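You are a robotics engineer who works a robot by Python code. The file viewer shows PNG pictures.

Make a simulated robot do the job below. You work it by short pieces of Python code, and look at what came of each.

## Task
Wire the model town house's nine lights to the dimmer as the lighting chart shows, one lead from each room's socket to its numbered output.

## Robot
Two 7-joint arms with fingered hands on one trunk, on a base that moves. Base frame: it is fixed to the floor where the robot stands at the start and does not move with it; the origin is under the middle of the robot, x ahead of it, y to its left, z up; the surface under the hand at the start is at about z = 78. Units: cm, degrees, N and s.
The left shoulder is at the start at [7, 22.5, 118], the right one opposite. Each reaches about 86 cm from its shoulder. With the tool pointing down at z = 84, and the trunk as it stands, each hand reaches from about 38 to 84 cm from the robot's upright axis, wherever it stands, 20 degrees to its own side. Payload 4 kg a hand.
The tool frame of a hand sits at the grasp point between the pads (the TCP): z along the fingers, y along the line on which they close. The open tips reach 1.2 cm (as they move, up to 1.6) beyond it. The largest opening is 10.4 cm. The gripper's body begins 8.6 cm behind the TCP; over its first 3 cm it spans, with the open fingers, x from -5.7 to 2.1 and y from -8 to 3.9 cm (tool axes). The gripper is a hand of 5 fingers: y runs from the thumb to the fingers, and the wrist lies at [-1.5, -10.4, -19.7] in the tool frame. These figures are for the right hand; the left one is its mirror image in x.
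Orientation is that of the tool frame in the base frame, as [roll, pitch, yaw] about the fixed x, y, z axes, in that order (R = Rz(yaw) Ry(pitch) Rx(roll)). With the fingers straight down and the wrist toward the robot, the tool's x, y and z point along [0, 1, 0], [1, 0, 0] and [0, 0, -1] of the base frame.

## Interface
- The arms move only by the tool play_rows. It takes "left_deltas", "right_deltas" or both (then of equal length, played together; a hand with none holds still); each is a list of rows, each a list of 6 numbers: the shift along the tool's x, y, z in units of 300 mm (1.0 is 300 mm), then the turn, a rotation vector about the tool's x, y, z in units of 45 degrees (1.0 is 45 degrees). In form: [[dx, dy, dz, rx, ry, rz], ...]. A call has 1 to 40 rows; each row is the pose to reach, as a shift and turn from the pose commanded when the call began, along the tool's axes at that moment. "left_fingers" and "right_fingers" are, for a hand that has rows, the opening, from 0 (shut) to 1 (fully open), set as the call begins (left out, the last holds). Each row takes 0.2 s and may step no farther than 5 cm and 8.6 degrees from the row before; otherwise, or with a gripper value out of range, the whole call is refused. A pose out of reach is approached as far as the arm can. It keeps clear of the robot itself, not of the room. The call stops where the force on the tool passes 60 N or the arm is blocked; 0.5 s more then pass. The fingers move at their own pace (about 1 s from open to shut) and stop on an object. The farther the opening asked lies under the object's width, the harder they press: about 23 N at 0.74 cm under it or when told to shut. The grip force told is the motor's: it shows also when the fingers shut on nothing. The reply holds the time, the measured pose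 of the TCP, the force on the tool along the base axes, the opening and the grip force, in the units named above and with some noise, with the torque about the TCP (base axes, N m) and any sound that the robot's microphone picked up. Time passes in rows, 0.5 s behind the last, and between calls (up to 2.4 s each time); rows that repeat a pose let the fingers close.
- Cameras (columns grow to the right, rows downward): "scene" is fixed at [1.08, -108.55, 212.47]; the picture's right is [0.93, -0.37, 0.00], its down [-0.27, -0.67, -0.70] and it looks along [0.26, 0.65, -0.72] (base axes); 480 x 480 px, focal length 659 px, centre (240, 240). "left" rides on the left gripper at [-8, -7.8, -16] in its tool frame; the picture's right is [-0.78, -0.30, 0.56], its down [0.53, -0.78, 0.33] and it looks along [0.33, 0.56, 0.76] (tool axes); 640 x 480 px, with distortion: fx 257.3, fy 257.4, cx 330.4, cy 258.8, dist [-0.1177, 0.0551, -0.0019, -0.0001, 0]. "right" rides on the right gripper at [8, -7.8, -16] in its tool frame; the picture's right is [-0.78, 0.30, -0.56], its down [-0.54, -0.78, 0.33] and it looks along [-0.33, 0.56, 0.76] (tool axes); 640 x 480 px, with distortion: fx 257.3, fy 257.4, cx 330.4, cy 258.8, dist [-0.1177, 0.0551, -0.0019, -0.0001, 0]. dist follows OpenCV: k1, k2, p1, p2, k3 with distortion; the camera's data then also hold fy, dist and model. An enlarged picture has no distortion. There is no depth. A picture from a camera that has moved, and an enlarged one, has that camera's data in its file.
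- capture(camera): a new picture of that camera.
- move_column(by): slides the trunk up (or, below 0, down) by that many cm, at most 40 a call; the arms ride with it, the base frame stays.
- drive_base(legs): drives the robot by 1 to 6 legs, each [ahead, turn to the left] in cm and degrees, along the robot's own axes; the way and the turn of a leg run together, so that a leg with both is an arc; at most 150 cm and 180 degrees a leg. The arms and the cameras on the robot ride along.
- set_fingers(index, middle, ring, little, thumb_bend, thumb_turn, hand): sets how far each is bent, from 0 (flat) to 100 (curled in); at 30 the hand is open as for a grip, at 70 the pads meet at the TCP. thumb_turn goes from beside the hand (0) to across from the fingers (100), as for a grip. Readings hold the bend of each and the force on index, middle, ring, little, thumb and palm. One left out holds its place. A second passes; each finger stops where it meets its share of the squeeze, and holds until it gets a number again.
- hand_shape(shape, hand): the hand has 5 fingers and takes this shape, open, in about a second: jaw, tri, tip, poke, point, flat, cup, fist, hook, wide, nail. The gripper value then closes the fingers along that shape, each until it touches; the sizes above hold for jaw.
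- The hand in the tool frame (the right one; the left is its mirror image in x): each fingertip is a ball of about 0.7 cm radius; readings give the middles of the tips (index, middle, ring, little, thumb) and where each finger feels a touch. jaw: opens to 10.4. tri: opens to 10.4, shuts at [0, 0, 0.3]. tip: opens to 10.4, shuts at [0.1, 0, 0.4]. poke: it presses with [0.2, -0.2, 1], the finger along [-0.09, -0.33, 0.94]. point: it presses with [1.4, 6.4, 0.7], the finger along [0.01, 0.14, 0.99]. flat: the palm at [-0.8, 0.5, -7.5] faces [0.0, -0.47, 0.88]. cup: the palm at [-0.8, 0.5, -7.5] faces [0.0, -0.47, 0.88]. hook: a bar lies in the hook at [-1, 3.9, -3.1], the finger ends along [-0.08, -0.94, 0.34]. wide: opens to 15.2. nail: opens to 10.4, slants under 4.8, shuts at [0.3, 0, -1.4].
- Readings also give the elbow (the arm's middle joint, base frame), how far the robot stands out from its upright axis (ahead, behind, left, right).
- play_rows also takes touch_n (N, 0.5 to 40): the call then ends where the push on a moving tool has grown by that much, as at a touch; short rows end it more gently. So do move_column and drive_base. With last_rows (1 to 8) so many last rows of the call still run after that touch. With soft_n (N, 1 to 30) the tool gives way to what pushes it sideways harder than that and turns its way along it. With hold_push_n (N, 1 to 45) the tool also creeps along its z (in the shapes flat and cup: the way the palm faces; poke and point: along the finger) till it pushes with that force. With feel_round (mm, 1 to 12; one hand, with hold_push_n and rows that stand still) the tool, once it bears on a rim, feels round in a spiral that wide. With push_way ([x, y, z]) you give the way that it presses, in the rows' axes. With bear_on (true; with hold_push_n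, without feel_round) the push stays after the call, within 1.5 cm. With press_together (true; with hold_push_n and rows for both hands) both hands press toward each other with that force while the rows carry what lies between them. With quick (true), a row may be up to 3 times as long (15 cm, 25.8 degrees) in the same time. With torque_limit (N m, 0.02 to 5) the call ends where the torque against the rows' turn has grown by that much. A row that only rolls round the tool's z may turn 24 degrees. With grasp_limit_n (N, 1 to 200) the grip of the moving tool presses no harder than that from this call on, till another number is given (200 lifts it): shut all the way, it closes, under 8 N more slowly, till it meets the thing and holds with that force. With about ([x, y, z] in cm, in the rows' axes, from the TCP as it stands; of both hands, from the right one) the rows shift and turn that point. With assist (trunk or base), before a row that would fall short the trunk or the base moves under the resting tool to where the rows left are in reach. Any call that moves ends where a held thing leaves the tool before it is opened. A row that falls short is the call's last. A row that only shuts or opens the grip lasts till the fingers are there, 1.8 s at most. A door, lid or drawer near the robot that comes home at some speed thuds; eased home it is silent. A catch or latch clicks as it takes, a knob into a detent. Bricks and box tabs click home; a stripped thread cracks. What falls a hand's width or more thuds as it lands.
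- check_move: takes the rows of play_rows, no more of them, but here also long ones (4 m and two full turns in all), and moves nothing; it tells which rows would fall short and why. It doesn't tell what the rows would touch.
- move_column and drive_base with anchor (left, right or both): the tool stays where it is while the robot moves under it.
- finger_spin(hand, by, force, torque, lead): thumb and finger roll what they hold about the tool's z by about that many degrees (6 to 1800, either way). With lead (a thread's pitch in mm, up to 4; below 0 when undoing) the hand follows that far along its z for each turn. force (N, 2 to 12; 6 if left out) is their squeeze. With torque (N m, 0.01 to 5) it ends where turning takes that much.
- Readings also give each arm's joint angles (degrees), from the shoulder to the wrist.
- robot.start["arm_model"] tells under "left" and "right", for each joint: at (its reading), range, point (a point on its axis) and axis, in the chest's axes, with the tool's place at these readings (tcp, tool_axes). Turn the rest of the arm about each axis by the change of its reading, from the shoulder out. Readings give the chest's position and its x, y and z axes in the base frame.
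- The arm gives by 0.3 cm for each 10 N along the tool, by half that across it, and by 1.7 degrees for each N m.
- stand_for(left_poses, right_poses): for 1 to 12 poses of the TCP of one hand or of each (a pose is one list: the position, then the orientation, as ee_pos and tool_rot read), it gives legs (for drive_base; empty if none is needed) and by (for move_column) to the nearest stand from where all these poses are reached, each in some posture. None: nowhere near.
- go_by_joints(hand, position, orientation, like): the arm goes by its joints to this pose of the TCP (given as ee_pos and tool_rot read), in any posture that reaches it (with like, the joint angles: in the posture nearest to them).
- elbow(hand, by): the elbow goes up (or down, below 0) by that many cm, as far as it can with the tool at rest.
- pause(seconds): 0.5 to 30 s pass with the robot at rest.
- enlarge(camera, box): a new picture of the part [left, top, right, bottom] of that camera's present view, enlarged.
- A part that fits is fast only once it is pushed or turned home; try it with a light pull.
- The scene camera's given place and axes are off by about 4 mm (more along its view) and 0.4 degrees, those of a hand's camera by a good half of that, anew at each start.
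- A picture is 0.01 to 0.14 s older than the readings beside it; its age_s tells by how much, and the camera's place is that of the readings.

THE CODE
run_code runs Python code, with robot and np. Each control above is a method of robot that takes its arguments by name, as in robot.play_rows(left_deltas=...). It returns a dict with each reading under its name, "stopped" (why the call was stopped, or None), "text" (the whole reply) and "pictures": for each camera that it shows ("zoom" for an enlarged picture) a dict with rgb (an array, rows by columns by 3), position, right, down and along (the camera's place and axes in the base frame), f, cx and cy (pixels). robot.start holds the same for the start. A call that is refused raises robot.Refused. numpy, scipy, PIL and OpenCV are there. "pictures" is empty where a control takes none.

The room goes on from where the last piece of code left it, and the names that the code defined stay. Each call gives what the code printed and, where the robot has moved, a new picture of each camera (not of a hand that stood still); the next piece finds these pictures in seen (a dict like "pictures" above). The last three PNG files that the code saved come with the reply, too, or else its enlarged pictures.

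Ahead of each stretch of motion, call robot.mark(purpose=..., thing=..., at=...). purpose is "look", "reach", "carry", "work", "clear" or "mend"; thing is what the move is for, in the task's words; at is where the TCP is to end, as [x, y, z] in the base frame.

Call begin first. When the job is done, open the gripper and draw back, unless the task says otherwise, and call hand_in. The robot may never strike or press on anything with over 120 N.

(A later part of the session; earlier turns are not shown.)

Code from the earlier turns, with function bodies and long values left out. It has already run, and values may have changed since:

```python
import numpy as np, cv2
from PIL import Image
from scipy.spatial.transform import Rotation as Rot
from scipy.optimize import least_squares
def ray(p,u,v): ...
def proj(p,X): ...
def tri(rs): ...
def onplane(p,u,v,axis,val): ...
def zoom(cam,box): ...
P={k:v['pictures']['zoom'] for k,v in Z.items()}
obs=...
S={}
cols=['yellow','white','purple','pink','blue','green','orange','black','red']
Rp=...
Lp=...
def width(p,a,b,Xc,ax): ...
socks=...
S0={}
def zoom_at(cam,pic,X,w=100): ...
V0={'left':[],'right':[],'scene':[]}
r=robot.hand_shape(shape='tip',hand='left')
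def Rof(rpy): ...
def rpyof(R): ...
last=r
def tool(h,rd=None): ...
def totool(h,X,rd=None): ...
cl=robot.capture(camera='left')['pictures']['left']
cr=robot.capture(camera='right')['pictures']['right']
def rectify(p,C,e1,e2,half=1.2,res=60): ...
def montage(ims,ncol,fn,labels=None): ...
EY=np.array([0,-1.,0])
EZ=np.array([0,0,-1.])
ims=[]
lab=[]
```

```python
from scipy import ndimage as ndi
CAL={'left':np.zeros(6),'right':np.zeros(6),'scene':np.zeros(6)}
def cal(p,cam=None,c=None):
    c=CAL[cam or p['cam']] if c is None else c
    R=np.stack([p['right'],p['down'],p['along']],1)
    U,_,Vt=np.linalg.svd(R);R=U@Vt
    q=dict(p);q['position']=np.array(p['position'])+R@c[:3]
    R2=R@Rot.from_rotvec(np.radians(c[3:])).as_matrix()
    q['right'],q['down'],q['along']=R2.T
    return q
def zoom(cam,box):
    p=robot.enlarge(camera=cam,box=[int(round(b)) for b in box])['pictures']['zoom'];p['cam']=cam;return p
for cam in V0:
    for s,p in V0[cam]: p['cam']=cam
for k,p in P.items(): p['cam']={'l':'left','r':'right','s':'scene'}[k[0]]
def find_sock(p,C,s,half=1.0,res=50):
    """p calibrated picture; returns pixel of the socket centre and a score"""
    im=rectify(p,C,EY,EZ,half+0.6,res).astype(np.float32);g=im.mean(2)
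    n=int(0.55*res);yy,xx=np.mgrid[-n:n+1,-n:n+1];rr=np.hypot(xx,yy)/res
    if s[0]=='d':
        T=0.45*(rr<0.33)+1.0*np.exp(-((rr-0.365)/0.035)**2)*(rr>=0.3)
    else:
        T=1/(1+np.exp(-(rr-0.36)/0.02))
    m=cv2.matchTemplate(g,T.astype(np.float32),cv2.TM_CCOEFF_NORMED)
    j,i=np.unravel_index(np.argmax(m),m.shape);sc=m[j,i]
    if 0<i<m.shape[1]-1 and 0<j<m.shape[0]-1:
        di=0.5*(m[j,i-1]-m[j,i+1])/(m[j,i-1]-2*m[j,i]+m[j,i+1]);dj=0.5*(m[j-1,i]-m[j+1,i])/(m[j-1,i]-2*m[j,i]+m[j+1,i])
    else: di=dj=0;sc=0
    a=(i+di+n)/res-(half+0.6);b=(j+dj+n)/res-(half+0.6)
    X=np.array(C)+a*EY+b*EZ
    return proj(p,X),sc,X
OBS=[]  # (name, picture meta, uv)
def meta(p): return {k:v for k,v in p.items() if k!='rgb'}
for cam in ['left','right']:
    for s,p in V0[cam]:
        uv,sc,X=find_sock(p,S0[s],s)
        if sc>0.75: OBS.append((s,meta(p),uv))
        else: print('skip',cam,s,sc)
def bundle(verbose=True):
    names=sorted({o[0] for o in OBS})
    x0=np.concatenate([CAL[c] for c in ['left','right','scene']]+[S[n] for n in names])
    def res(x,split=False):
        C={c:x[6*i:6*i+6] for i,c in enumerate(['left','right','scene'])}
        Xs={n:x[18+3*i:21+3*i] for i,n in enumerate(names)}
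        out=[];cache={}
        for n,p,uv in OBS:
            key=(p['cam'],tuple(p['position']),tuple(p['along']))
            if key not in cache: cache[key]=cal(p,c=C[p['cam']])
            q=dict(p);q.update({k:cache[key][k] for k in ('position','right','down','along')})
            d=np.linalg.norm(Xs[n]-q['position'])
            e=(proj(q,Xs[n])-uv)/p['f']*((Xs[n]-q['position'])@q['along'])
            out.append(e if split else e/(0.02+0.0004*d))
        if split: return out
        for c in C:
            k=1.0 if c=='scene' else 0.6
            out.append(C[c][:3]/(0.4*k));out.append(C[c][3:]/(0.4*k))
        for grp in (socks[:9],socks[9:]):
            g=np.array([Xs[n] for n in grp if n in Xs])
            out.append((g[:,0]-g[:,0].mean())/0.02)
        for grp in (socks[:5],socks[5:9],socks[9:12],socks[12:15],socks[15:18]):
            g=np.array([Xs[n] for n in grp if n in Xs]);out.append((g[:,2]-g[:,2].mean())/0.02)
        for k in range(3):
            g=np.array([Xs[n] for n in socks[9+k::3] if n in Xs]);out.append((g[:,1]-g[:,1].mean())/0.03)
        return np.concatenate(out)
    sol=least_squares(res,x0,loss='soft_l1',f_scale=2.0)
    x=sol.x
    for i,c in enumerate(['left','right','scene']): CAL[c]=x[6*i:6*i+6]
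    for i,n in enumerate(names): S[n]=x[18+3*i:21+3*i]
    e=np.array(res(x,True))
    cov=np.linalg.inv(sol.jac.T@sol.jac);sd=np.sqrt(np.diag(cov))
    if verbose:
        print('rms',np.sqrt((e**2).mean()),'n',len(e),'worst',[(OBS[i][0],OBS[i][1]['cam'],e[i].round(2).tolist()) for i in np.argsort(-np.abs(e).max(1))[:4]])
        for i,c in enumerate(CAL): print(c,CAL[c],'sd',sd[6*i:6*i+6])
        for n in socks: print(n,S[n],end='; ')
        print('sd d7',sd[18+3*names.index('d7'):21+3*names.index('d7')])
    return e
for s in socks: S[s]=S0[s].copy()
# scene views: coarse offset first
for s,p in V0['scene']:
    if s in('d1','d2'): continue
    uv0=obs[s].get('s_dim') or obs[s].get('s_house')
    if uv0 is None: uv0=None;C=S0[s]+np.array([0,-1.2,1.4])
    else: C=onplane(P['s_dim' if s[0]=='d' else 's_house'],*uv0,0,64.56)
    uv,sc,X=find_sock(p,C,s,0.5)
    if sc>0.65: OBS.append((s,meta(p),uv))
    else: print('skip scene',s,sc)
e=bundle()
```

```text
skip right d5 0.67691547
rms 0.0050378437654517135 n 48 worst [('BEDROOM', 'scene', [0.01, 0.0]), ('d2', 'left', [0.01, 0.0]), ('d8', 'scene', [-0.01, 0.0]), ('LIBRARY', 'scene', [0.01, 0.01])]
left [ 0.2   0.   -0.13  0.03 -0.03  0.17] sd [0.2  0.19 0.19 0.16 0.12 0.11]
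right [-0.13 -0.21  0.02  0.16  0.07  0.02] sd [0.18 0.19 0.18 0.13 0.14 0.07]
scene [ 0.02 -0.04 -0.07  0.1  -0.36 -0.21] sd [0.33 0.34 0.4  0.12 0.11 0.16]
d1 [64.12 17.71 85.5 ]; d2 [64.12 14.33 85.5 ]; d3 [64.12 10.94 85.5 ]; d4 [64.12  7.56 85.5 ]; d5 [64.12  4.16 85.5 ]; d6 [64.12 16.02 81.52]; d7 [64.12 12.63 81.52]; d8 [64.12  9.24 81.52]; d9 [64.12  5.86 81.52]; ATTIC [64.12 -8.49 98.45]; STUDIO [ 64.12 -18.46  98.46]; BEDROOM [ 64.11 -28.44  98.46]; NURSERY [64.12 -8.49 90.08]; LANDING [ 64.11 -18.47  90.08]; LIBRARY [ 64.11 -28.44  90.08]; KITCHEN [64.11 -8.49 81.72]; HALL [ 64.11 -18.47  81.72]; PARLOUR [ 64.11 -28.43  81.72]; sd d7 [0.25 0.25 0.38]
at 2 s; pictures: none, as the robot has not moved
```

```python
DIM=dict(r=0.6,L=2.4,pr=0.25,pl=1.15,rl=1.0,r1=0.42,r2=0.25)
def unit(v): v=np.array(v,float);return v/np.linalg.norm(v)
def contour(p,C,a,D=None,parts='bprT'):
    """3D silhouette samples and 3D outward normals of the plug seen from picture p"""
    D=D or DIM;a=unit(a);C=np.array(C,float);o=p['position']
    v=o-C;w=v-(v@a)*a;dw=np.linalg.norm(w);w=w/dw;n=np.cross(a,w)
    X=[];N=[];tag=[]
    def side(s0,s1,r0,r1,k,t):
        for sg in (1,-1):
            for f in np.linspace(0,1,k):
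                r_=r0+(r1-r0)*f;e=sg*n*np.sqrt(max(1-(r_/dw)**2,0))+w*r_/dw
                X.append(C+a*(s0+(s1-s0)*f)+r_*e);N.append(e);tag.append(t)
    h=D['L']/2
    if 'b' in parts:
        side(-h+0.15,h-0.15,D['r'],D['r'],12,'b')
        for sg in (1,-1):
            facing=(v@a*sg-h)>0
            for ang in np.radians([-62,-52,-42,-32,-20,-8,8,20,32,42,52,62]):
                e=np.cos(ang)*w*(-1 if facing else 1)+np.sin(ang)*n
                if facing and abs(np.sin(ang))*D['r']<(D['pr'] if sg>0 else D['r1'])+0.06: continue
                X.append(C+sg*a*h+D['r']*e);N.append(('rim',np.cross(a,e),sg*a));tag.append('f' if sg>0 else 'k')
    ca=v@a/np.linalg.norm(v);hid=abs(ca)/np.sqrt(1-ca*ca+1e-9)*0.55
    if 'p' in parts:
        s0=h+0.1+(hid if ca<0 else 0);s1=h+D['pl']-0.45
        if s1>s0: side(s0,s1,D['pr'],D['pr'],4,'p')
    if 'r' in parts:
        s0=0.15+(hid*0.7 if ca>0 else 0)
        if s0<0.8: side(-h-s0,-h-D['rl']+0.1,D['r1']+(D['r2']-D['r1'])*s0/D['rl'],D['r2']+0.02,5,'r')
    X=np.array(X);uv=proj(p,X);nn=[]
    for x,u,e in zip(X,uv,N):
        if isinstance(e,tuple):
            t=proj(p,x+0.01*e[1])-u;m=np.array([-t[1],t[0]]);o2=proj(p,x+0.01*e[2])-u
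            m=m*np.sign(m@o2+1e-12)
        else:
            t=proj(p,x+0.01*a)-u;m=np.array([-t[1],t[0]]);m=m*np.sign(m@(proj(p,x+0.01*e)-u))
        nn.append(unit(m))
    return uv,np.array(nn),tag
def lab(p):
    if '_lab' not in p: p['_lab']=cv2.GaussianBlur(cv2.cvtColor(p['rgb'].astype(np.float32)/255,cv2.COLOR_RGB2Lab),(0,0),1.0)*np.array([0.8,1,1],np.float32)
    return p['_lab']
def edges(p,uv,nn,w):
    t=np.arange(-w,w+0.01,0.5);Q=uv[:,None,:]+t[None,:,None]*nn[:,None,:]
    I=cv2.remap(lab(p),(Q[...,0]-0.5).astype(np.float32),(Q[...,1]-0.5).astype(np.float32),cv2.INTER_LINEAR,borderMode=cv2.BORDER_REPLICATE)
    G=np.linalg.norm(np.gradient(I,axis=1),axis=2);Gw=G*np.exp(-0.5*(t/(0.8*w))**2)
    k=Gw.argmax(1);g=G[np.arange(len(k)),k]
    H,W=p['rgb'].shape[:2]
    ok=(k>0)&(k<len(t)-1)&(g>0.5)&(uv[:,0]>2)&(uv[:,0]<W-2)&(uv[:,1]>2)&(uv[:,1]<H-2)
    return uv+t[k][:,None]*nn,ok
def axis_of(a0,d):
    a0=unit(a0);e1=unit(np.cross([0,0,1.],a0));e2=np.cross(a0,e1)
    return unit(a0+d[0]*e1+d[1]*e2)
def fit_plug(pics,C,a,prior=None,ws=(0.35,0.2,0.12,0.08),parts='bpr',masks=None):
    """prior(C,a)-> extra residuals"""
    C=np.array(C,float);a=unit(a)
    for w in ws:
        data=[]
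        for ip,p in enumerate(pics):
            sc=p['f']/((C-p['position'])@p['along'])
            uv,nn,tag=contour(p,C,a,parts=parts);E,ok=edges(p,uv,nn,max(w*sc,2.5))
            if masks and masks[ip] is not None: ok&=masks[ip](uv,np.array(tag))
            data.append((p,E,ok,sc,len(uv)))
        def res(x):
            C2=C+x[:3];a2=axis_of(a,x[3:]);out=[]
            for p,E,ok,sc,n in data:
                uv,nn,tag=contour(p,C2,a2,parts=parts)
                if len(uv)!=n: out.append(np.ones(ok.sum()));continue
                out.append((((uv-E)*nn).sum(1)/sc/0.03)[ok])
            out.append(x[:3]/1.0);out.append(x[3:]/0.3)
            if prior: out.append(np.array(prior(C2,a2)))
            return np.concatenate(out)
        sol=least_squares(res,np.zeros(5),loss='cauchy',f_scale=max(w/0.1,1),diff_step=None,max_nfev=15)
        C=C+sol.x[:3];a=axis_of(a,sol.x[3:])
    r_=res(np.zeros(5)*0+0) if False else sol.fun
    return C,a,float(np.mean(np.abs(r_)<1.5))
def overlay(p,C,a,size=2.6,out=260,extra=None):
    sc=p['f']/((np.array(C)-p['position'])@p['along']);c=proj(p,C);k=out/(2*size*sc)
    M=np.array([[k,0,out/2-k*(c[0]-0.5)],[0,k,out/2-k*(c[1]-0.5)]])
    im=cv2.warpAffine(p['rgb'],M,(out,out),flags=cv2.INTER_CUBIC)
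    uv,nn,tag=contour(p,C,a)
    for u in uv: cv2.circle(im,tuple(np.round(((u-c)*k+out/2)*8).astype(int)),7,(0,255,255),-1,cv2.LINE_AA,3)
    pts=[(np.array(C)+unit(a)*(DIM['L']/2+DIM['pl']),(255,0,255)),(np.array(C)-unit(a)*(DIM['L']/2+DIM['rl']),(255,0,255))]+[(x,(0,255,0)) for x in (extra or [])]
    for x,col in pts: cv2.circle(im,tuple(np.round(((proj(p,x)-c)*k+out/2)*8).astype(int)),14,col,-1,cv2.LINE_AA,3)
    return im
PL={}
capS=robot.capture(camera='scene')['pictures']['scene']
ims=[];PV={}
for k in cols:
    for h in ('right','left'):
        C=onplane(cal(P['r_plugs']),*Rp[k][0],2,79.2) if h=='right' else onplane(cal(P['l_plugs']),*Lp[k][0],2,79.2)
        a=np.array([0,-1. if h=='right' else 1.,0])
        raw=[zoom_at(h,cal(cr if h=='right' else cl,h),C,80)]
        if h=='right' or k not in('yellow','white','purple'): raw.append(zoom_at('scene',cal(capS,'scene'),C,70))
        PV[h,k]=raw;PL[h,k]=(C,a)
zs=[]
for k in cols:
    if k not in('pink','blue'):
        C,a=PL['right',k];pics=[cal(p) for p in PV['right',k]]
        C,a,q=fit_plug(pics,C,a,ws=(0.5,0.35,0.2,0.12,0.08));print(k,C,a,q);PL['right',k]=(C,a);zs.append(C[2])
        ims+=[overlay(p,C,a,out=200) for p in pics]
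montage(ims,6,'m1.png')
```

```text
yellow [ 60.2  -30.68  78.28] [-0.16 -0.88  0.45] 0.864406779661017
white [ 56.36 -32.15  76.86] [-0.13 -0.9   0.41] 0.875
purple [ 51.88 -31.96  78.9 ] [-0.03 -0.99  0.1 ] 0.967479674796748
green [ 43.81 -29.56  78.88] [-0.01 -1.    0.06] 0.991869918699187
orange [ 41.11 -29.55  78.9 ] [-0.01 -1.    0.05] 0.983739837398374
black [ 38.41 -29.54  78.92] [-0. -1. -0.] 0.8278688524590164
red [ 35.72 -31.95  78.91] [-0.   -1.    0.01] 0.959349593495935
at 2 s; pictures: m1.png
```

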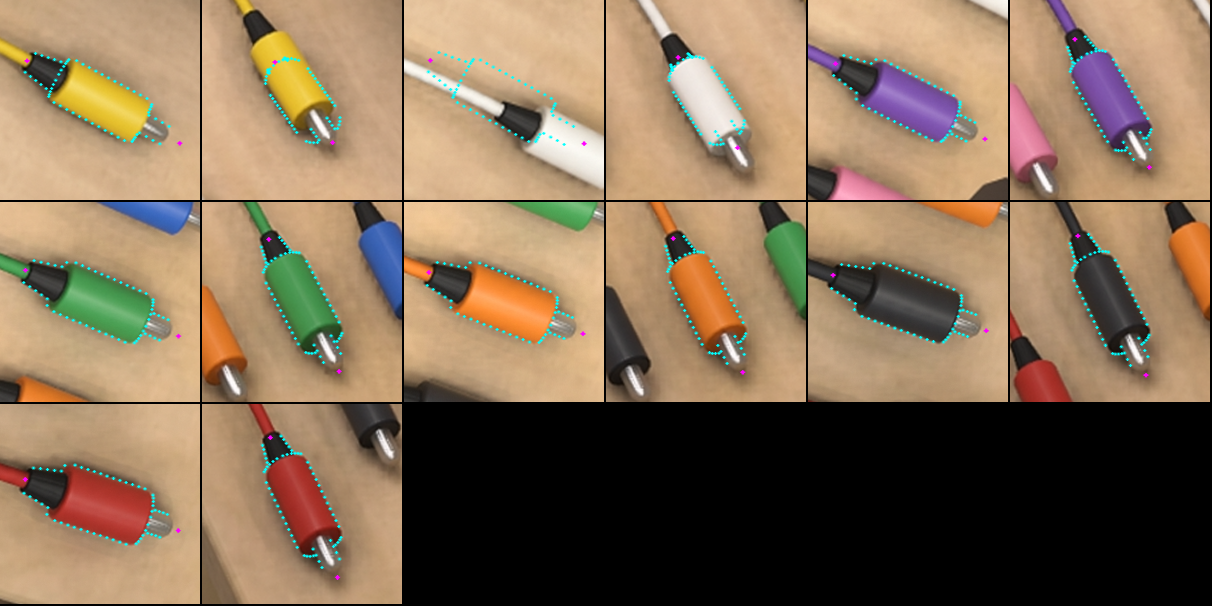

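```python
def flat(z=None,sz=0.05):
    return lambda C,a:[a[2]/0.005]+([(C[2]-z)/sz] if z is not None else [])
for it in range(3):
    data=[]
    for k in ['purple','green','orange','red']:
        C,a=PL['right',k];pics=[cal(p) for p in PV['right',k]]
        C,a,q=fit_plug(pics,C,a,prior=flat(),ws=(0.15,0.1));PL['right',k]=(C,a)
        for p in pics:
            sc=p['f']/((C-p['position'])@p['along']);uv,nn,tag=contour(p,C,a);E,ok=edges(p,uv,nn,0.12*sc);data.append((p,C,a,E,ok,sc))
    keys=['r','L','pr','r1','r2']
    def res(x):
        D=dict(DIM);D.update(zip(keys,x));out=[]
        for p,C,a,E,ok,sc in data:
            uv,nn,tag=contour(p,C,a,D)
            out.append((((uv-E)*nn).sum(1)/sc/0.02)[ok] if len(uv)==len(E) else np.ones(ok.sum()))
        return np.concatenate(out)
    sol=least_squares(res,[DIM[k] for k in keys],loss='cauchy');DIM.update(zip(keys,sol.x));print(DIM)
DIM['pl']=1.0
ims=[]
for h in ('right','left'):
  for k in cols:
    pics=[cal(p) for p in PV[h,k]]
    C=onplane(cal(P['r_plugs']),*Rp[k][0],2,78.9) if h=='right' else onplane(cal(P['l_plugs']),*Lp[k][0],2,78.9)
    a=np.array([0,-1. if h=='right' else 1.,0])
    C,a,q=fit_plug(pics,C,a,prior=flat(78.9,0.1),ws=(0.3,0.2,0.12,0.08));PL[h,k]=(C,a);print(h,k,C,a,round(q,2))
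    ims+=[overlay(pics[0],C,a,out=200)]
montage(ims,6,'m1.png')
```

```text
{'r': np.float64(0.5807786349166373), 'L': np.float64(2.356157590102249), 'pr': np.float64(0.23401475660584722), 'pl': 1.15, 'rl': 1.0, 'r1': np.float64(0.3905188562060034), 'r2': np.float64(0.24631481118855192)}
{'r': np.float64(0.5800946194288229), 'L': np.float64(2.3420780971293595), 'pr': np.float64(0.23273615676869464), 'pl': 1.15, 'rl': 1.0, 'r1': np.float64(0.3946368304211703), 'r2': np.float64(0.24706800089779618)}
{'r': np.float64(0.5794878360872149), 'L': np.float64(2.3343944929228497), 'pr': np.float64(0.2294634782903637), 'pl': 1.15, 'rl': 1.0, 'r1': np.float64(0.39594160046111826), 'r2': np.float64(0.2470947967357347)}
right yellow [ 59.94 -30.39  78.95] [ 0.02 -1.   -0.  ] 0.98
right white [ 55.51 -33.49  78.93] [ 0.02 -1.   -0.  ] 0.98
right purple [ 51.87 -31.98  78.94] [ 0. -1. -0.] 0.98
right pink [ 49.19 -31.97  78.92] [ 0. -1. -0.] 1.0
right blue [ 46.49 -29.58  78.92] [ 0. -1. -0.] 0.98
right green [ 43.8  -29.58  78.91] [-0. -1. -0.] 0.97
right orange [ 41.1  -29.58  78.92] [ 0. -1. -0.] 0.98
right black [ 38.4  -29.57  78.93] [-0.01 -1.   -0.  ] 0.94
right red [ 35.72 -31.97  78.94] [-0. -1. -0.] 0.98
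left yellow [59.33 28.07 78.92] [ 0.  1. -0.] 1.0
left white [54.81 24.97 78.91] [-0.  1. -0.] 1.0
left purple [51.9  26.49 78.89] [ 0.01  1.   -0.  ] 1.0
left pink [49.21 26.48 78.92] [ 0.  1. -0.] 1.0
left blue [46.51 28.82 78.96] [ 0.  1. -0.] 0.98
left green [43.85 28.9  78.88] [ 0.01  1.   -0.  ] 1.0
left orange [41.15 28.9  78.88] [ 0.01  1.   -0.  ] 1.0
left black [38.44 28.88 78.9 ] [-0.  1. -0.] 0.95
left red [35.76 26.5  78.89] [ 0.  1. -0.] 1.0
at 2 s; pictures: m1.png
```

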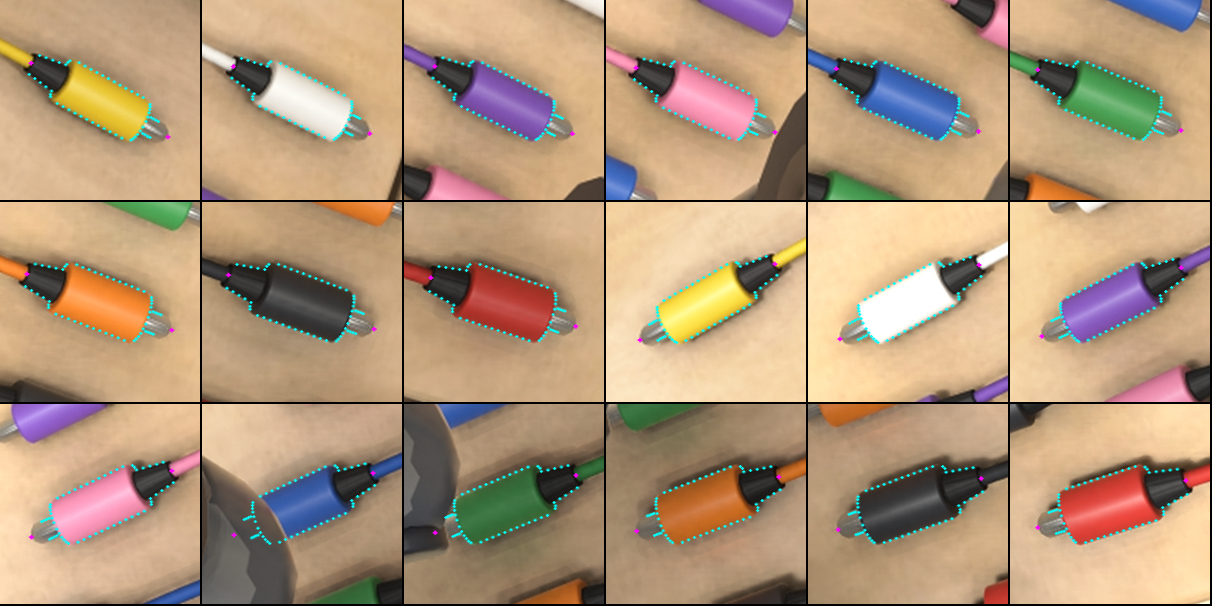

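```python
from scipy.interpolate import PchipInterpolator
UP=np.array([0,0,1.])
def grip_R(h,p,th=50,lean=0):
    p=unit(p);y=unit(np.cross(UP,p))*(1 if h=='right' else -1);dn=np.cross(p,y)*(-1 if h=='right' else 1)
    t=np.radians(th);z=np.sin(t)*p+np.cos(t)*dn
    R=np.stack([np.cross(y,z),y,z],1)
    return Rot.from_rotvec(p*np.radians(lean)*(1 if h=='right' else -1)).as_matrix()@R
def curve(start,wps,n=400):
    """smooth curve (rounded corners) from start through waypoints; returns dense positions, rotations and cost"""
    ps=[start[0]]+[np.array(w[0],float) for w in wps];Rs=[start[1]]+[w[1] for w in wps]
    rv=[Rot.from_matrix(R@start[1].T).as_rotvec() for R in Rs]
    seg=[max(np.linalg.norm(ps[i+1]-ps[i])/4.0,np.degrees(Rot.from_matrix(Rs[i+1]@Rs[i].T).magnitude())/7.5,1e-3) for i in range(len(wps))]
    s=np.concatenate([[0],np.cumsum(seg)]);Y=np.hstack([ps,rv])
    u=np.linspace(0,s[-1],n)
    Yd=PchipInterpolator(s,Y)(u) if len(wps)>1 else Y[0]+(Y[1]-Y[0])*(u/s[-1])[:,None]
    return Yd
def rows_for(start,Yd,N,vmax,wmax):
    d=np.maximum(np.linalg.norm(np.diff(Yd[:,:3],axis=0),axis=1)/vmax,np.degrees(np.linalg.norm(np.diff(Yd[:,3:],axis=0),axis=1))/wmax)+1e-9
    s=np.concatenate([[0],np.cumsum(d)])
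    if N is None: return s[-1]
    t=np.arange(1,N+1)/N;ta=min(0.5,2.5/N);v=1/(1-ta)
    e=np.where(t<ta,0.5*v*t*t/ta,np.where(t>1-ta,1-0.5*v*(1-t)**2/ta,v*(t-ta/2)))
    Y=np.stack([np.interp(e*s[-1],s,Yd[:,i]) for i in range(6)],1)
    p0,R0=start
    return np.hstack([(Y[:,:3]-p0)@R0/30,np.degrees(Y[:,3:]@R0)/45]).tolist()
def plan(W,vmax=3.6,wmax=7.0,nmin=2,starts=None):
    st={h:(starts[h] if starts else tool(h)) for h in W};Y={h:curve(st[h],W[h]) for h in W}
    T=max(rows_for(st[h],Y[h],None,vmax,wmax) for h in W)
    N=int(max(nmin,np.ceil(T+2.5) if T>2.5 else np.ceil(2*T)))
    return {h+'_deltas':rows_for(st[h],Y[h],N,vmax,wmax) for h in W}
def brief(r,hs=('left','right')):
    print('t',r['t'],'stopped',r['stopped'],'out',r.get('stands out'))
    for h in hs:
        ft=np.array(r[h+'_fingertips'])
        print(h,r[h+'_ee_pos'],r[h+'_tool_rot'],'F',r[h+'_wrist_force'],'w',r[h+'_gripper_width'],'g',r[h+'_gripper_force'],'ff',r[h+'_finger forces'],'idx',ft[0],'th',ft[4],'q',np.round(r[h+'_joint angles']).astype(int).tolist())
LOG=[]
def play(**kw):
    global last
    r=robot.play_rows(**kw);last=r;LOG.append({k:v for k,v in r.items() if k!='pictures'});return r
def move(W,vmax=3.6,wmax=7.0,nmin=2,**kw):
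    return play(**plan(W,vmax,wmax,nmin),**kw)
def check(W,**kw):
    r=robot.check_move(**plan(W,**kw));print(r['text'])
PD={'right':np.array([0,-1.,0]),'left':np.array([0,1.,0])};PX=np.array([1.,0,0])
print(grip_R('right',PD['right']),grip_R('left',PX),grip_R('right',PD['right'],50,10))
hov={h:(PL[h,'yellow'][0]+np.array([-1.5,0,4.5]),grip_R(h,PD[h])) for h in PD}
W={h:[hov[h]] for h in PD}
check(W)
W2={h:[hov[h],(PL[h,'yellow'][0],grip_R(h,PD[h])),(S['KITCHEN' if h=='right' else 'd7']-[1.5,0,0],grip_R(h,PX))] for h in PD}
check(W2)
```

```text
[[ 0.    1.    0.  ]
 [ 0.64  0.   -0.77]
 [-0.77  0.   -0.64]] [[ 0.64  0.    0.77]
 [ 0.   -1.    0.  ]
 [ 0.77  0.   -0.64]] [[ 0.13  0.98  0.11]
 [ 0.64  0.   -0.77]
 [-0.75  0.17 -0.63]]
every row is in reach
left fingertips at the last pose, as now bent (base frame): [[63.6, 28.2, 83.3], [57.5, 25.3, 87.0], [57.0, 25.8, 88.7], [56.9, 26.0, 89.9], [51.9, 28.1, 83.4]]
right fingertips at the last pose, as now bent (base frame): [[64.2, -30.5, 83.4], [58.1, -27.3, 87.3], [57.7, -27.7, 89.0], [57.6, -28.0, 90.2], [52.4, -30.5, 83.4]]
every row is in reach
left fingertips at the last pose, as now bent (base frame): [[62.9, 6.8, 81.4], [59.9, 12.9, 85.1], [60.4, 13.4, 86.8], [60.7, 13.5, 88.0], [62.8, 18.5, 81.5]]
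right fingertips at the last pose, as now bent (base frame): [[62.7, -2.7, 81.7], [59.5, -8.8, 85.5], [59.9, -9.2, 87.3], [60.2, -9.3, 88.5], [62.7, -14.5, 81.7]]
at 2 s; pictures: scene
```

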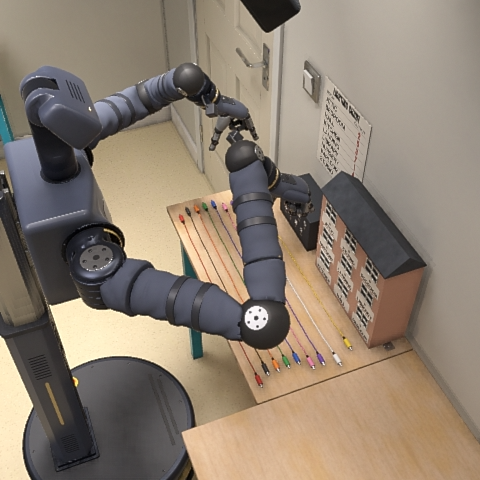

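```python
hov={'right':(PL['right','yellow'][0]+np.array([-1.3,0,4.0]),grip_R('right',PD['right'],50,3)),'left':(PL['left','yellow'][0]+np.array([-0.5,0,4.0]),grip_R('left',PD['left']))}
robot.mark(purpose='reach',thing='yellow lead',at=hov['right'][0].tolist())
r=move({h:[hov[h]] for h in PD},left_fingers=0.25,right_fingers=0.29)
brief(r);print(hov['right'][0],rpyof(hov['right'][1]),hov['left'][0],rpyof(hov['left'][1]));print(r['text'])
```

```text
t 4.9 stopped None out [63.3, 27.0, 46.2, 48.1]
left [58.83, 28.0, 83.0] [-180.0, -50.1, 89.8] F [-0.6, -0.3, 0.0] w 2.36 g 0.1 ff [0.0, 0.0, 0.0, 0.0, 0.0, 0.0] idx [-0.02  1.88  0.31] th [ 0.01 -2.06  0.3 ] q [69, 34, -98, 92, 16, -96, 52]
right [58.51, -30.2, 83.02] [175.2, 49.9, 86.5] F [1.1, -0.1, 0.8] w 2.59 g 0.1 ff [0.1, 0.0, 0.0, 0.0, 0.0, 0.1] idx [-0.11  2.24  0.4 ] th [ 0.04 -2.32  0.37] q [71, 37, -103, 95, 14, -94, 57]
[ 58.64 -30.39  82.95] [175.34  49.91  86.43] [58.83 28.07 82.92] [180. -50.  90.]
t: 4.9
left_ee_pos: [58.83, 28.0, 83.0]
left_tool_rot: [-180.0, -50.1, 89.8]
left_wrist_force: [-0.6, -0.3, 0.0]
left_torque: [0.01, 0.0, -0.03]
left_gripper_width: 2.36
left_gripper_force: 0.1
left_shape: tip
left_bend: [60.0, 93.0, 95.0, 96.0, 61.0, 100.0]
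left_finger forces: [0.0, 0.0, 0.0, 0.0, 0.0, 0.0]
left_fingertips: [[-0.02, 1.88, 0.31], [0.89, -0.36, -4.64], [2.52, -0.66, -5.49], [3.67, -0.8, -6.22], [0.01, -2.06, 0.3]]
left_joint angles: [68.6, 33.6, -98.1, 92.3, 15.6, -95.6, 52.2]
left_elbow: [33.32, 39.29, 107.42]
right_ee_pos: [58.51, -30.2, 83.02]
right_tool_rot: [175.2, 49.9, 86.5]
right_wrist_force: [1.1, -0.1, 0.8]
right_torque: [-0.02, 0.03, 0.02]
right_gripper_width: 2.59
right_gripper_force: 0.1
right_shape: tip
right_bend: [58.0, 93.0, 95.0, 96.0, 60.0, 100.0]
right_finger forces: [0.1, 0.0, 0.0, 0.0, 0.0, 0.1]
right_fingertips: [[-0.11, 2.24, 0.4], [-0.9, -0.4, -4.7], [-2.48, -0.67, -5.6], [-3.68, -0.78, -6.27], [0.04, -2.32, 0.37]]
right_joint angles: [71.0, 36.8, -103.0, 94.8, 14.5, -93.5, 57.2]
right_elbow: [33.06, -40.62, 109.0]
left joints allow a turn about the tool's z of: [140.0, -40.0]
right joints allow a turn about the tool's z of: [40.0, -150.0]
trunk travel left (down, up): [-67.5, 26.5]
robot x, y, heading: [0.26, -0.06, -0.1]
stands out: [63.3, 27.0, 46.2, 48.1]
chest position: [-0.02, -0.13, 118.06]
chest axes: [[1.0, 0.0, 0.0], [0.0, 1.0, 0.0], [0.0, 0.0, 1.0]]
at 5 s; pictures: scene, right, left
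```

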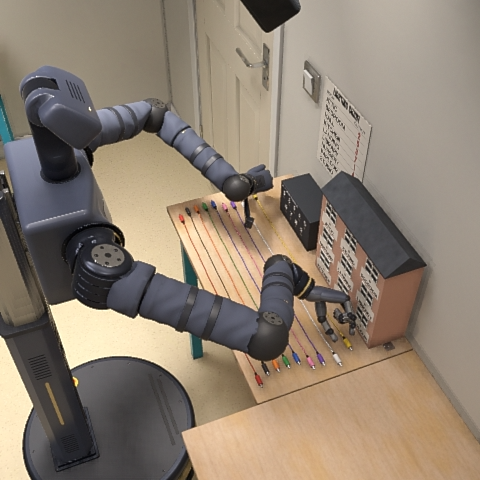

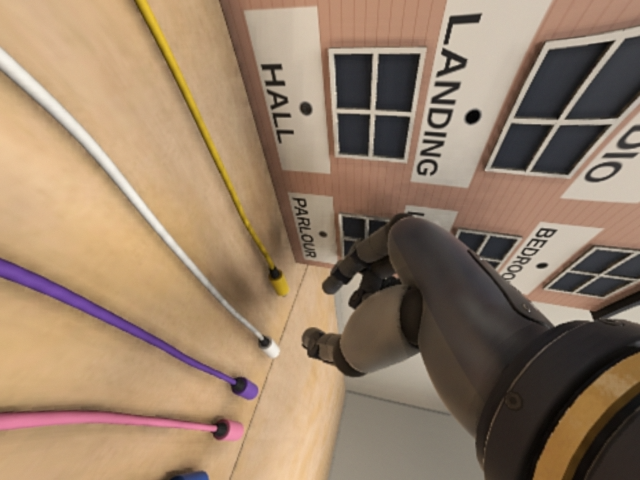

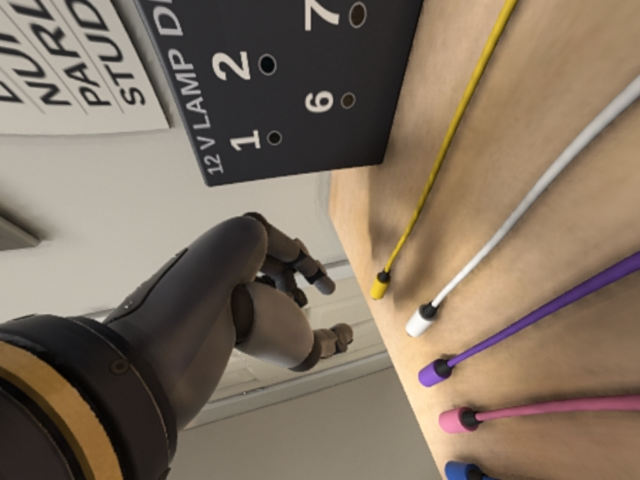

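```python
def see_socks(cam,names,half=0.8,thr=0.7,add=True,pic=None):
    pic=cal(pic or seen[cam],cam);ims=[];labs=[];out={}
    for s in names:
        if (S[s]-pic['position'])@pic['along']<2: continue
        u,v=proj(pic,S[s]);H,W_=pic['rgb'].shape[:2]
        if not(8<u<W_-8 and 8<v<H-8): continue
        p=zoom_at(cam,pic,S[s],100 if cam!='scene' else 70);q=cal(p)
        uv,sc,X=find_sock(q,S[s],s,half)
        im=rectify(q,X,EY,EZ,0.9,50);cv2.circle(im,(45,45),18,(0,255,255),1);ims.append(im);labs.append('%s %s %.2f'%(cam[0],s[:4],sc))
        if sc>thr:
            out[s]=X
            if add: OBS.append((s,meta(p),uv))
    return ims,labs,out
i1,l1,o1=see_socks('right',['HALL','PARLOUR','LANDING','BEDROOM','STUDIO'])
i2,l2,o2=see_socks('left',['d1','d2','d6','d7'])
i3,l3,o3=see_socks('scene',socks[:9],0.5)
montage(i1+i2+i3,9,'m1.png',l1+l2+l3)
for o in (o1,o2,o3): print({k:(v-S[k]).round(2).tolist() for k,v in o.items()})
e=bundle()
```

```text
{'HALL': [0.0, 0.21, -0.48], 'PARLOUR': [0.0, 0.3, -0.49], 'LANDING': [0.0, 0.2, -0.53], 'BEDROOM': [0.0, 0.29, -0.64]}
{'d6': [0.0, 0.03, -0.26], 'd7': [0.0, 0.01, -0.26]}
{'d1': [0.0, -0.01, 0.02], 'd2': [0.0, -0.02, 0.02], 'd4': [0.0, -0.01, 0.01], 'd5': [0.0, -0.02, 0.02], 'd6': [0.0, -0.02, 0.02], 'd7': [0.0, -0.02, 0.02], 'd8': [0.0, -0.02, 0.02], 'd9': [0.0, -0.03, 0.02]}
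rms 0.01057320313418403 n 62 worst [('d6', 'scene', [-0.02, -0.02]), ('BEDROOM', 'scene', [0.02, 0.02]), ('LIBRARY', 'scene', [0.02, 0.01]), ('d6', 'scene', [-0.02, -0.02])]
left [ 0.39 -0.11 -0.07 -0.13 -0.18  0.23] sd [0.1  0.15 0.11 0.11 0.09 0.1 ]
right [-0.07  0.01  0.24  0.3   0.02  0.05] sd [0.1  0.15 0.11 0.07 0.07 0.06]
scene [ 0.27  0.32 -0.75  0.12 -0.4  -0.19] sd [0.34 0.33 0.39 0.11 0.11 0.15]
d1 [64.34 17.81 85.  ]; d2 [64.34 14.39 85.  ]; d3 [64.34 10.97 85.  ]; d4 [64.34  7.56 85.  ]; d5 [64.34  4.13 85.  ]; d6 [64.34 16.12 80.99]; d7 [64.34 12.68 80.99]; d8 [64.34  9.26 80.99]; d9 [64.34  5.85 80.99]; ATTIC [64.34 -8.64 98.05]; STUDIO [ 64.33 -18.67  98.04]; BEDROOM [ 64.33 -28.71  98.04]; NURSERY [64.33 -8.62 89.62]; LANDING [ 64.33 -18.66  89.63]; LIBRARY [ 64.33 -28.69  89.63]; KITCHEN [64.34 -8.62 81.18]; HALL [ 64.34 -18.64  81.18]; PARLOUR [ 64.34 -28.68  81.17]; sd d7 [0.19 0.07 0.09]
at 5 s; pictures: m1.png
```

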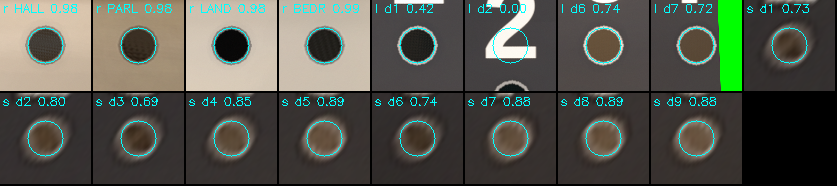

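```python
def find_sock(p,C,s,half=1.0,res=50):
    im=rectify(p,C,EY,EZ,half+0.6,res).astype(np.float32);g=im.mean(2)
    n=int(0.52*res);yy,xx=np.mgrid[-n:n+1,-n:n+1];rr=np.hypot(xx,yy)/res
    if s[0]=='d':
        Ts=[v/(1+np.exp((rr-0.33)/0.015))+np.exp(-((rr-0.36)/w)**2) for v in (-0.5,-0.2,0.15,0.5) for w in (0.025,0.045)]
    else:
        Ts=[1/(1+np.exp(-(rr-0.36)/0.02))]
    ms=[cv2.matchTemplate(g,T.astype(np.float32),cv2.TM_CCOEFF_NORMED) for T in Ts]
    m=max(ms,key=lambda m:m.max())
    j,i=np.unravel_index(np.argmax(m),m.shape);sc=m[j,i]
    if 0<i<m.shape[1]-1 and 0<j<m.shape[0]-1:
        di=0.5*(m[j,i-1]-m[j,i+1])/(m[j,i-1]-2*m[j,i]+m[j,i+1]);dj=0.5*(m[j-1,i]-m[j+1,i])/(m[j-1,i]-2*m[j,i]+m[j+1,i])
    else: di=dj=0;sc=0
    a=(i+di+n)/res-(half+0.6);b=(j+dj+n)/res-(half+0.6)
    X=np.array(C)+a*EY+b*EZ
    return proj(p,X),sc,X
i2,l2,o2=see_socks('left',['d1','d2'],0.6);print(l2,{k:(v-S[k]).round(2).tolist() for k,v in o2.items()})
DIM.update(r=0.585,L=2.36)
ims=[];PV2={}
for h in ('right','left'):
    for k in cols:
        a=PD[h];pics=[cal(p) for p in PV[h,k]]
        C=onplane(cal(P['r_plugs']),*Rp[k][0],2,78.55) if h=='right' else onplane(cal(P['l_plugs']),*Lp[k][0],2,78.55)
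        C,a,q=fit_plug(pics,C,a,prior=flat(78.55,0.15),ws=(0.3,0.2,0.12,0.08));PL[h,k]=(C,a)
        if k in cols[:4]:
            p=zoom_at(h,cal(seen[h],h),C,100);PV2[h,k]=p
            C2,a2,q2=fit_plug([cal(p)],C,a,prior=lambda C_,a_:list((a_-a)/0.005)+[(C_[1]-C[1])/0.02],ws=(0.4,0.25,0.12,0.08))
            print(h,k,C,a,round(q,2),'| near',C2-C,round(q2,2));ims.append(overlay(cal(p),C2,a2,size=1.8,out=200))
            nm=h[0]+'_'+k;S[nm]=C.copy();OBS.append((nm,meta(p),proj(cal(p),C2)))
            for p0 in PV[h,k]:
                q0=cal(p0);C3,a3,_=fit_plug([q0],C,a,prior=lambda C_,a_:list((a_-a)/0.005)+[(C_[2]-C[2])/0.01],ws=(0.15,0.08))
                m=meta(p0);OBS.append((nm,m,proj(q0,C3)))
montage(ims,4,'m1.png')
e=bundle();print({k:v.round(2).tolist() for k,v in S.items() if k[:2] in('l_','r_')})
```

```text
['l d1 0.94', 'l d2 0.95'] {'d1': [0.0, 0.03, 0.06], 'd2': [0.0, -0.0, 0.05]}
right yellow [ 60.14 -30.63  78.42] [ 0.02 -1.    0.  ] 0.97 | near [ 0.01  0.   -0.07] 1.0
right white [ 55.68 -33.75  78.41] [ 0.03 -1.    0.  ] 0.97 | near [-0.    0.   -0.05] 0.98
right purple [ 52.01 -32.24  78.42] [ 0.01 -1.   -0.  ] 1.0 | near [ 0.01  0.   -0.07] 0.97
right pink [ 49.32 -32.23  78.4 ] [ 0.01 -1.   -0.  ] 0.98 | near [-0.01  0.01 -0.04] 1.0
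left yellow [59.43 28.21 78.55] [ 0.  1. -0.] 1.0 | near [-0.13 -0.01 -0.05] 1.0
left white [54.88 25.08 78.53] [-0.  1. -0.] 1.0 | near [-0.13 -0.01 -0.03] 1.0
left purple [51.95 26.61 78.52] [ 0.01  1.   -0.  ] 1.0 | near [-0.12 -0.   -0.  ] 1.0
left pink [49.25 26.59 78.56] [ 0.  1. -0.] 0.86 | near [-0.12 -0.01 -0.03] 1.0
rms 0.010527955984158453 n 85 worst [('l_pink', 'scene', [-0.03, -0.04]), ('ATTIC', 'left', [0.01, 0.03]), ('l_yellow', 'left', [0.0, 0.02]), ('r_yellow', 'scene', [0.02, 0.02])]
left [ 0.39 -0.18 -0.04 -0.29 -0.1   0.27] sd [0.1  0.15 0.11 0.06 0.07 0.08]
right [-0.12  0.04  0.22  0.27  0.02  0.02] sd [0.09 0.15 0.1  0.05 0.06 0.06]
scene [ 0.26  0.36 -1.05  0.12 -0.44 -0.21] sd [0.32 0.31 0.32 0.1  0.1  0.11]
d1 [64.22 17.77 85.04]; d2 [64.22 14.36 85.03]; d3 [64.22 10.95 85.03]; d4 [64.22  7.54 85.03]; d5 [64.22  4.13 85.04]; d6 [64.22 16.08 81.02]; d7 [64.22 12.67 81.02]; d8 [64.22  9.25 81.02]; d9 [64.22  5.84 81.01]; ATTIC [64.28 -8.62 98.01]; STUDIO [ 64.28 -18.65  98.01]; BEDROOM [ 64.28 -28.7   98.  ]; NURSERY [64.27 -8.61 89.58]; LANDING [ 64.27 -18.64  89.58]; LIBRARY [ 64.27 -28.69  89.58]; KITCHEN [64.27 -8.61 81.14]; HALL [ 64.28 -18.64  81.14]; PARLOUR [ 64.28 -28.68  81.13]; sd d7 [0.18 0.06 0.08]
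{'r_yellow': [60.1, -30.65, 78.3], 'r_white': [55.62, -33.77, 78.32], 'r_purple': [51.96, -32.26, 78.31], 'r_pink': [49.25, -32.25, 78.32], 'l_yellow': [59.32, 28.21, 78.46], 'l_white': [54.78, 25.07, 78.48], 'l_purple': [51.85, 26.58, 78.5], 'l_pink': [49.15, 26.58, 78.5]}
at 5 s; pictures: m1.png
```

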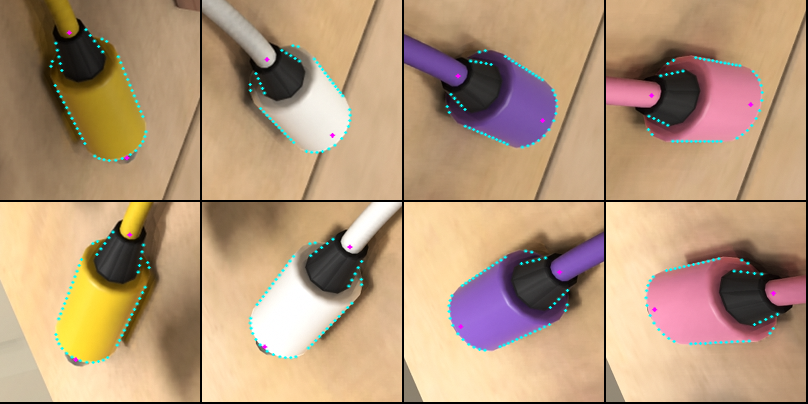

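```python
import inspect
def bundle(verbose=True,sig0=0.02):
    names=sorted({o[0] for o in OBS})
    x0=np.concatenate([CAL[c] for c in ['left','right','scene']]+[S[n] for n in names])
    ni={n:i for i,n in enumerate(names)}
    cams=['left','right','scene'];ci=np.array([cams.index(o[1]['cam']) for o in OBS]);oi=np.array([ni[o[0]] for o in OBS])
    pos=np.array([o[1]['position'] for o in OBS]);Rm=[]
    for o in OBS:
        U,_,Vt=np.linalg.svd(np.stack([o[1]['right'],o[1]['down'],o[1]['along']],1));Rm.append(U@Vt)
    Rm=np.array(Rm);xy=np.array([[(o[2][0]-o[1]['cx'])/o[1]['f'],(o[2][1]-o[1]['cy'])/o[1]['f']] for o in OBS])
    def res(x,split=False):
        C=x[:18].reshape(3,6);Xa=x[18:].reshape(-1,3);Xs={n:Xa[i] for n,i in ni.items()}
        dR=Rot.from_rotvec(np.radians(C[:,3:])).as_matrix()
        c=np.einsum('nij,ni->nj',Rm,Xa[oi]-pos)-C[ci,:3];c=np.einsum('nij,ni->nj',dR[ci],c)
        e=c[:,:2]-xy*c[:,2:]
        if split: return e
        out=[(e/(sig0+0.0004*np.linalg.norm(c,axis=1))[:,None]).ravel()]
        for i,k in enumerate((0.6,0.6,1.2)): out.append(C[i]/(0.4*k))
        g=np.array([Xs[n] for n in socks]);out.append((g[:,0]-g[:,0].mean())/0.05)
        for grp in (socks[:9],socks[9:]):
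            g=np.array([Xs[n] for n in grp]);out.append((g[:,0]-g[:,0].mean())/0.02)
        for grp in (socks[:5],socks[5:9],socks[9:12],socks[12:15],socks[15:18],[n for n in names if n[:2] in('l_','r_')]):
            g=np.array([Xs[n] for n in grp]);out.append((g[:,2]-g[:,2].mean())/0.02)
        for k in range(3):
            g=np.array([Xs[n] for n in socks[9+k::3]]);out.append((g[:,1]-g[:,1].mean())/0.03)
        return np.concatenate(out)
    sol=least_squares(res,x0,loss='soft_l1',f_scale=2.0);x=sol.x
    for i,c in enumerate(cams): CAL[c]=x[6*i:6*i+6]
    for n,i in ni.items(): S[n]=x[18+3*i:21+3*i]
    e=res(x,True);sd=np.sqrt(np.diag(np.linalg.inv(sol.jac.T@sol.jac)))
    if verbose:
        print('rms %.3f'%np.sqrt((e**2).mean()),'n',len(e),'worst',[(OBS[i][0],OBS[i][1]['cam'],e[i].round(2).tolist()) for i in np.argsort(-np.abs(e).max(1))[:4]])
        for i,c in enumerate(CAL): print(c,CAL[c],'sd',sd[6*i:6*i+6])
        print({n:S[n].round(2).tolist() for n in ['d1','d5','d7','KITCHEN','PARLOUR','ATTIC','l_yellow','r_yellow']})
    return e
e=bundle()
def tips(h,rd=None):
    rd=rd or last;p,R=tool(h,rd);ft=np.array(rd[h+'_fingertips']);return p+ft@R.T
def draw_tips(p,h,im=None):
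    im=np.ascontiguousarray(p['rgb'].copy()) if im is None else im
    for X in tips(h)[[0,4]]:
        sc=p['f']/((X-p['position'])@p['along'])
        cv2.circle(im,tuple(np.round(proj(p,X)*8).astype(int)),int(0.7*sc*8),(0,255,255),1,cv2.LINE_AA,3)
    return im
ims=[draw_tips(cal(zoom_at(h,cal(seen[h],h),tool(h)[0],150)),h) for h in ('right','left')]
montage(ims,2,'m1.png')
p=cal(zoom('scene',[290,275,375,360]));Image.fromarray(draw_tips(p,'right')).save('m2.png')
```

```text
rms 0.013 n 85 worst [('l_pink', 'scene', [-0.11, -0.04]), ('ATTIC', 'left', [0.01, 0.04]), ('STUDIO', 'left', [0.03, 0.02]), ('KITCHEN', 'left', [-0.01, -0.02])]
left [ 0.47 -0.25 -0.11 -0.34 -0.1   0.26] sd [0.09 0.14 0.11 0.05 0.07 0.06]
right [-0.07  0.11  0.28  0.3   0.04  0.  ] sd [0.08 0.15 0.1  0.04 0.06 0.04]
scene [ 0.32  0.24 -0.77  0.06 -0.44 -0.21] sd [0.35 0.32 0.27 0.1  0.11 0.11]
{'d1': [64.24, 17.69, 84.96], 'd5': [64.24, 4.03, 84.96], 'd7': [64.24, 12.58, 80.94], 'KITCHEN': [64.24, -8.7, 81.18], 'PARLOUR': [64.25, -28.74, 81.19], 'ATTIC': [64.24, -8.72, 98.03], 'l_yellow': [59.32, 28.15, 78.38], 'r_yellow': [60.08, -30.71, 78.38]}
at 5 s; pictures: m1.png, m2.png
```

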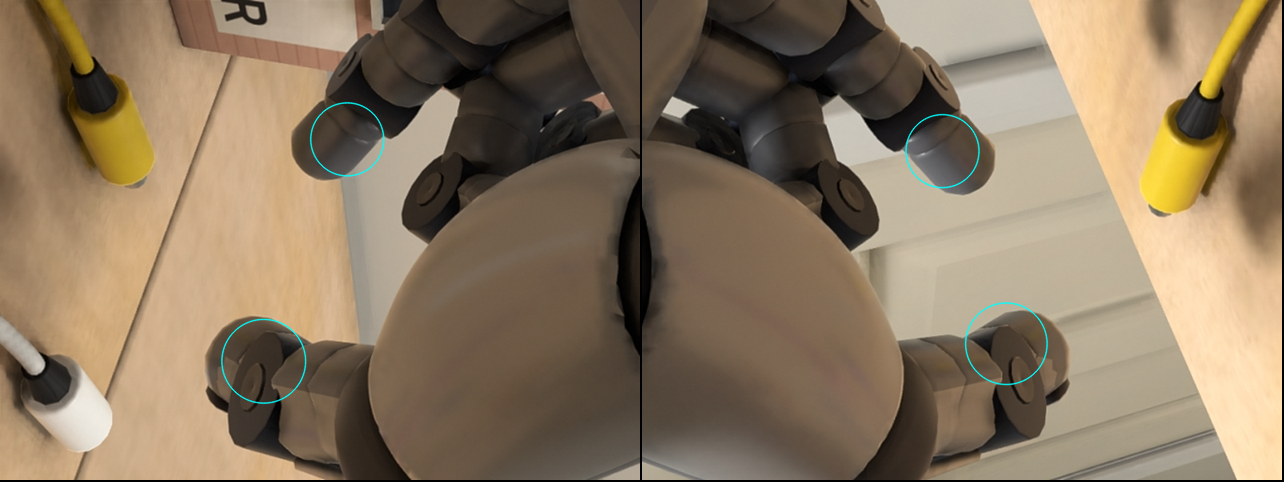

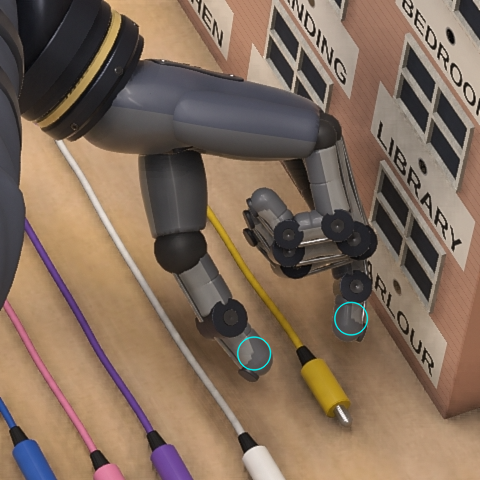

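```python
PINCH=np.array([0,-0.03,0.38])
def tcp_for(X,R,off=PINCH): return np.array(X)-R@off
def rows_pts(h,poses,start=None):
    p0,R0=start or tool(h)
    return [np.concatenate([(np.array(p)-p0)@R0/30,np.degrees(Rot.from_matrix(R0.T@R).as_rotvec())/45]).tolist() for p,R in poses]
G={}
for h in PD:
    C=S[h[0]+'_yellow'];a=PL[h,'yellow'][1]*[1,1,0]
    R=grip_R(h,a,50,3 if h=='right' else 0)
    X=C-0.15*unit(a)+np.array([-0.55 if h=='right' else 0,0,0]);X[2]=78.5
    G[h]=(tcp_for(X,R),R)
kw=plan({h:[(G[h][0]+[0,0,2.0],G[h][1]),(G[h][0]+[0,0,0.6],G[h][1])] for h in PD},vmax=0.7)
for h in PD: kw[h+'_deltas']+=rows_pts(h,[(G[h][0]+[0,0,z],G[h][1]) for z in (0.5,0.4,0.3,0.2,0.1,0)])
robot.mark(purpose='reach',thing='yellow lead',at=G['right'][0].tolist())
r=play(**kw,touch_n=2.5);brief(r)
for h in PD: print(h,G[h][0],tips(h)[[0,4]])
def near_views(hs=('right','left'),w=130,fn='m1.png'):
    out={h:zoom_at(h,cal(last['pictures'][h],h),tool(h)[0],w) for h in hs}
    montage([cv2.resize(out[h]['rgb'],(480,360),interpolation=cv2.INTER_AREA) for h in hs],2,fn);return out
NV=near_views()
```

```text
t 8.5 stopped stopped in row 14 (right hand): the force on the tool changed by as much as was asked; the commanded pose now lies on the row's line, as far along as the tool got out [64.2, 27.0, 44.7, 46.9]
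left [59.39, 27.66, 79.16] [-179.8, -50.1, 89.8] F [0.2, -0.4, -1.0] w 2.43 g 0.1 ff [0.0, 0.0, 0.1, 0.1, 0.0, 0.0] idx [0.02 2.   0.42] th [ 0.01 -2.06  0.3 ] q [65, 30, -99, 86, 13, -92, 54]
right [59.75, -30.36, 79.12] [175.2, 49.9, 87.3] F [0.3, -0.1, 2.5] w 2.83 g 0.1 ff [0.1, 0.1, 0.0, 0.0, 2.4, 0.0] idx [-0.11  2.24  0.4 ] th [-0.13 -2.29  0.32] q [68, 34, -105, 88, 13, -88, 59]
right [ 59.54 -30.26  78.75] [[ 62.   -30.7   79.07]
 [ 57.47 -30.73  78.89]]
left [59.35 27.71 78.74] [[61.39 27.99 78.9 ]
 [57.33 27.9  78.98]]
Traceback (most recent call last):
  File "code19", line 21, in <module>
    NV=near_views()
  File "code19", line 19, in near_views
    out={h:zoom_at(h,cal(last['pictures'][h],h),tool(h)[0],w) for h in hs}
                         ~~~~~~~~~~~~~~~~^^^
KeyError: 'right'
at 8 s; pictures: scene, right, left
```

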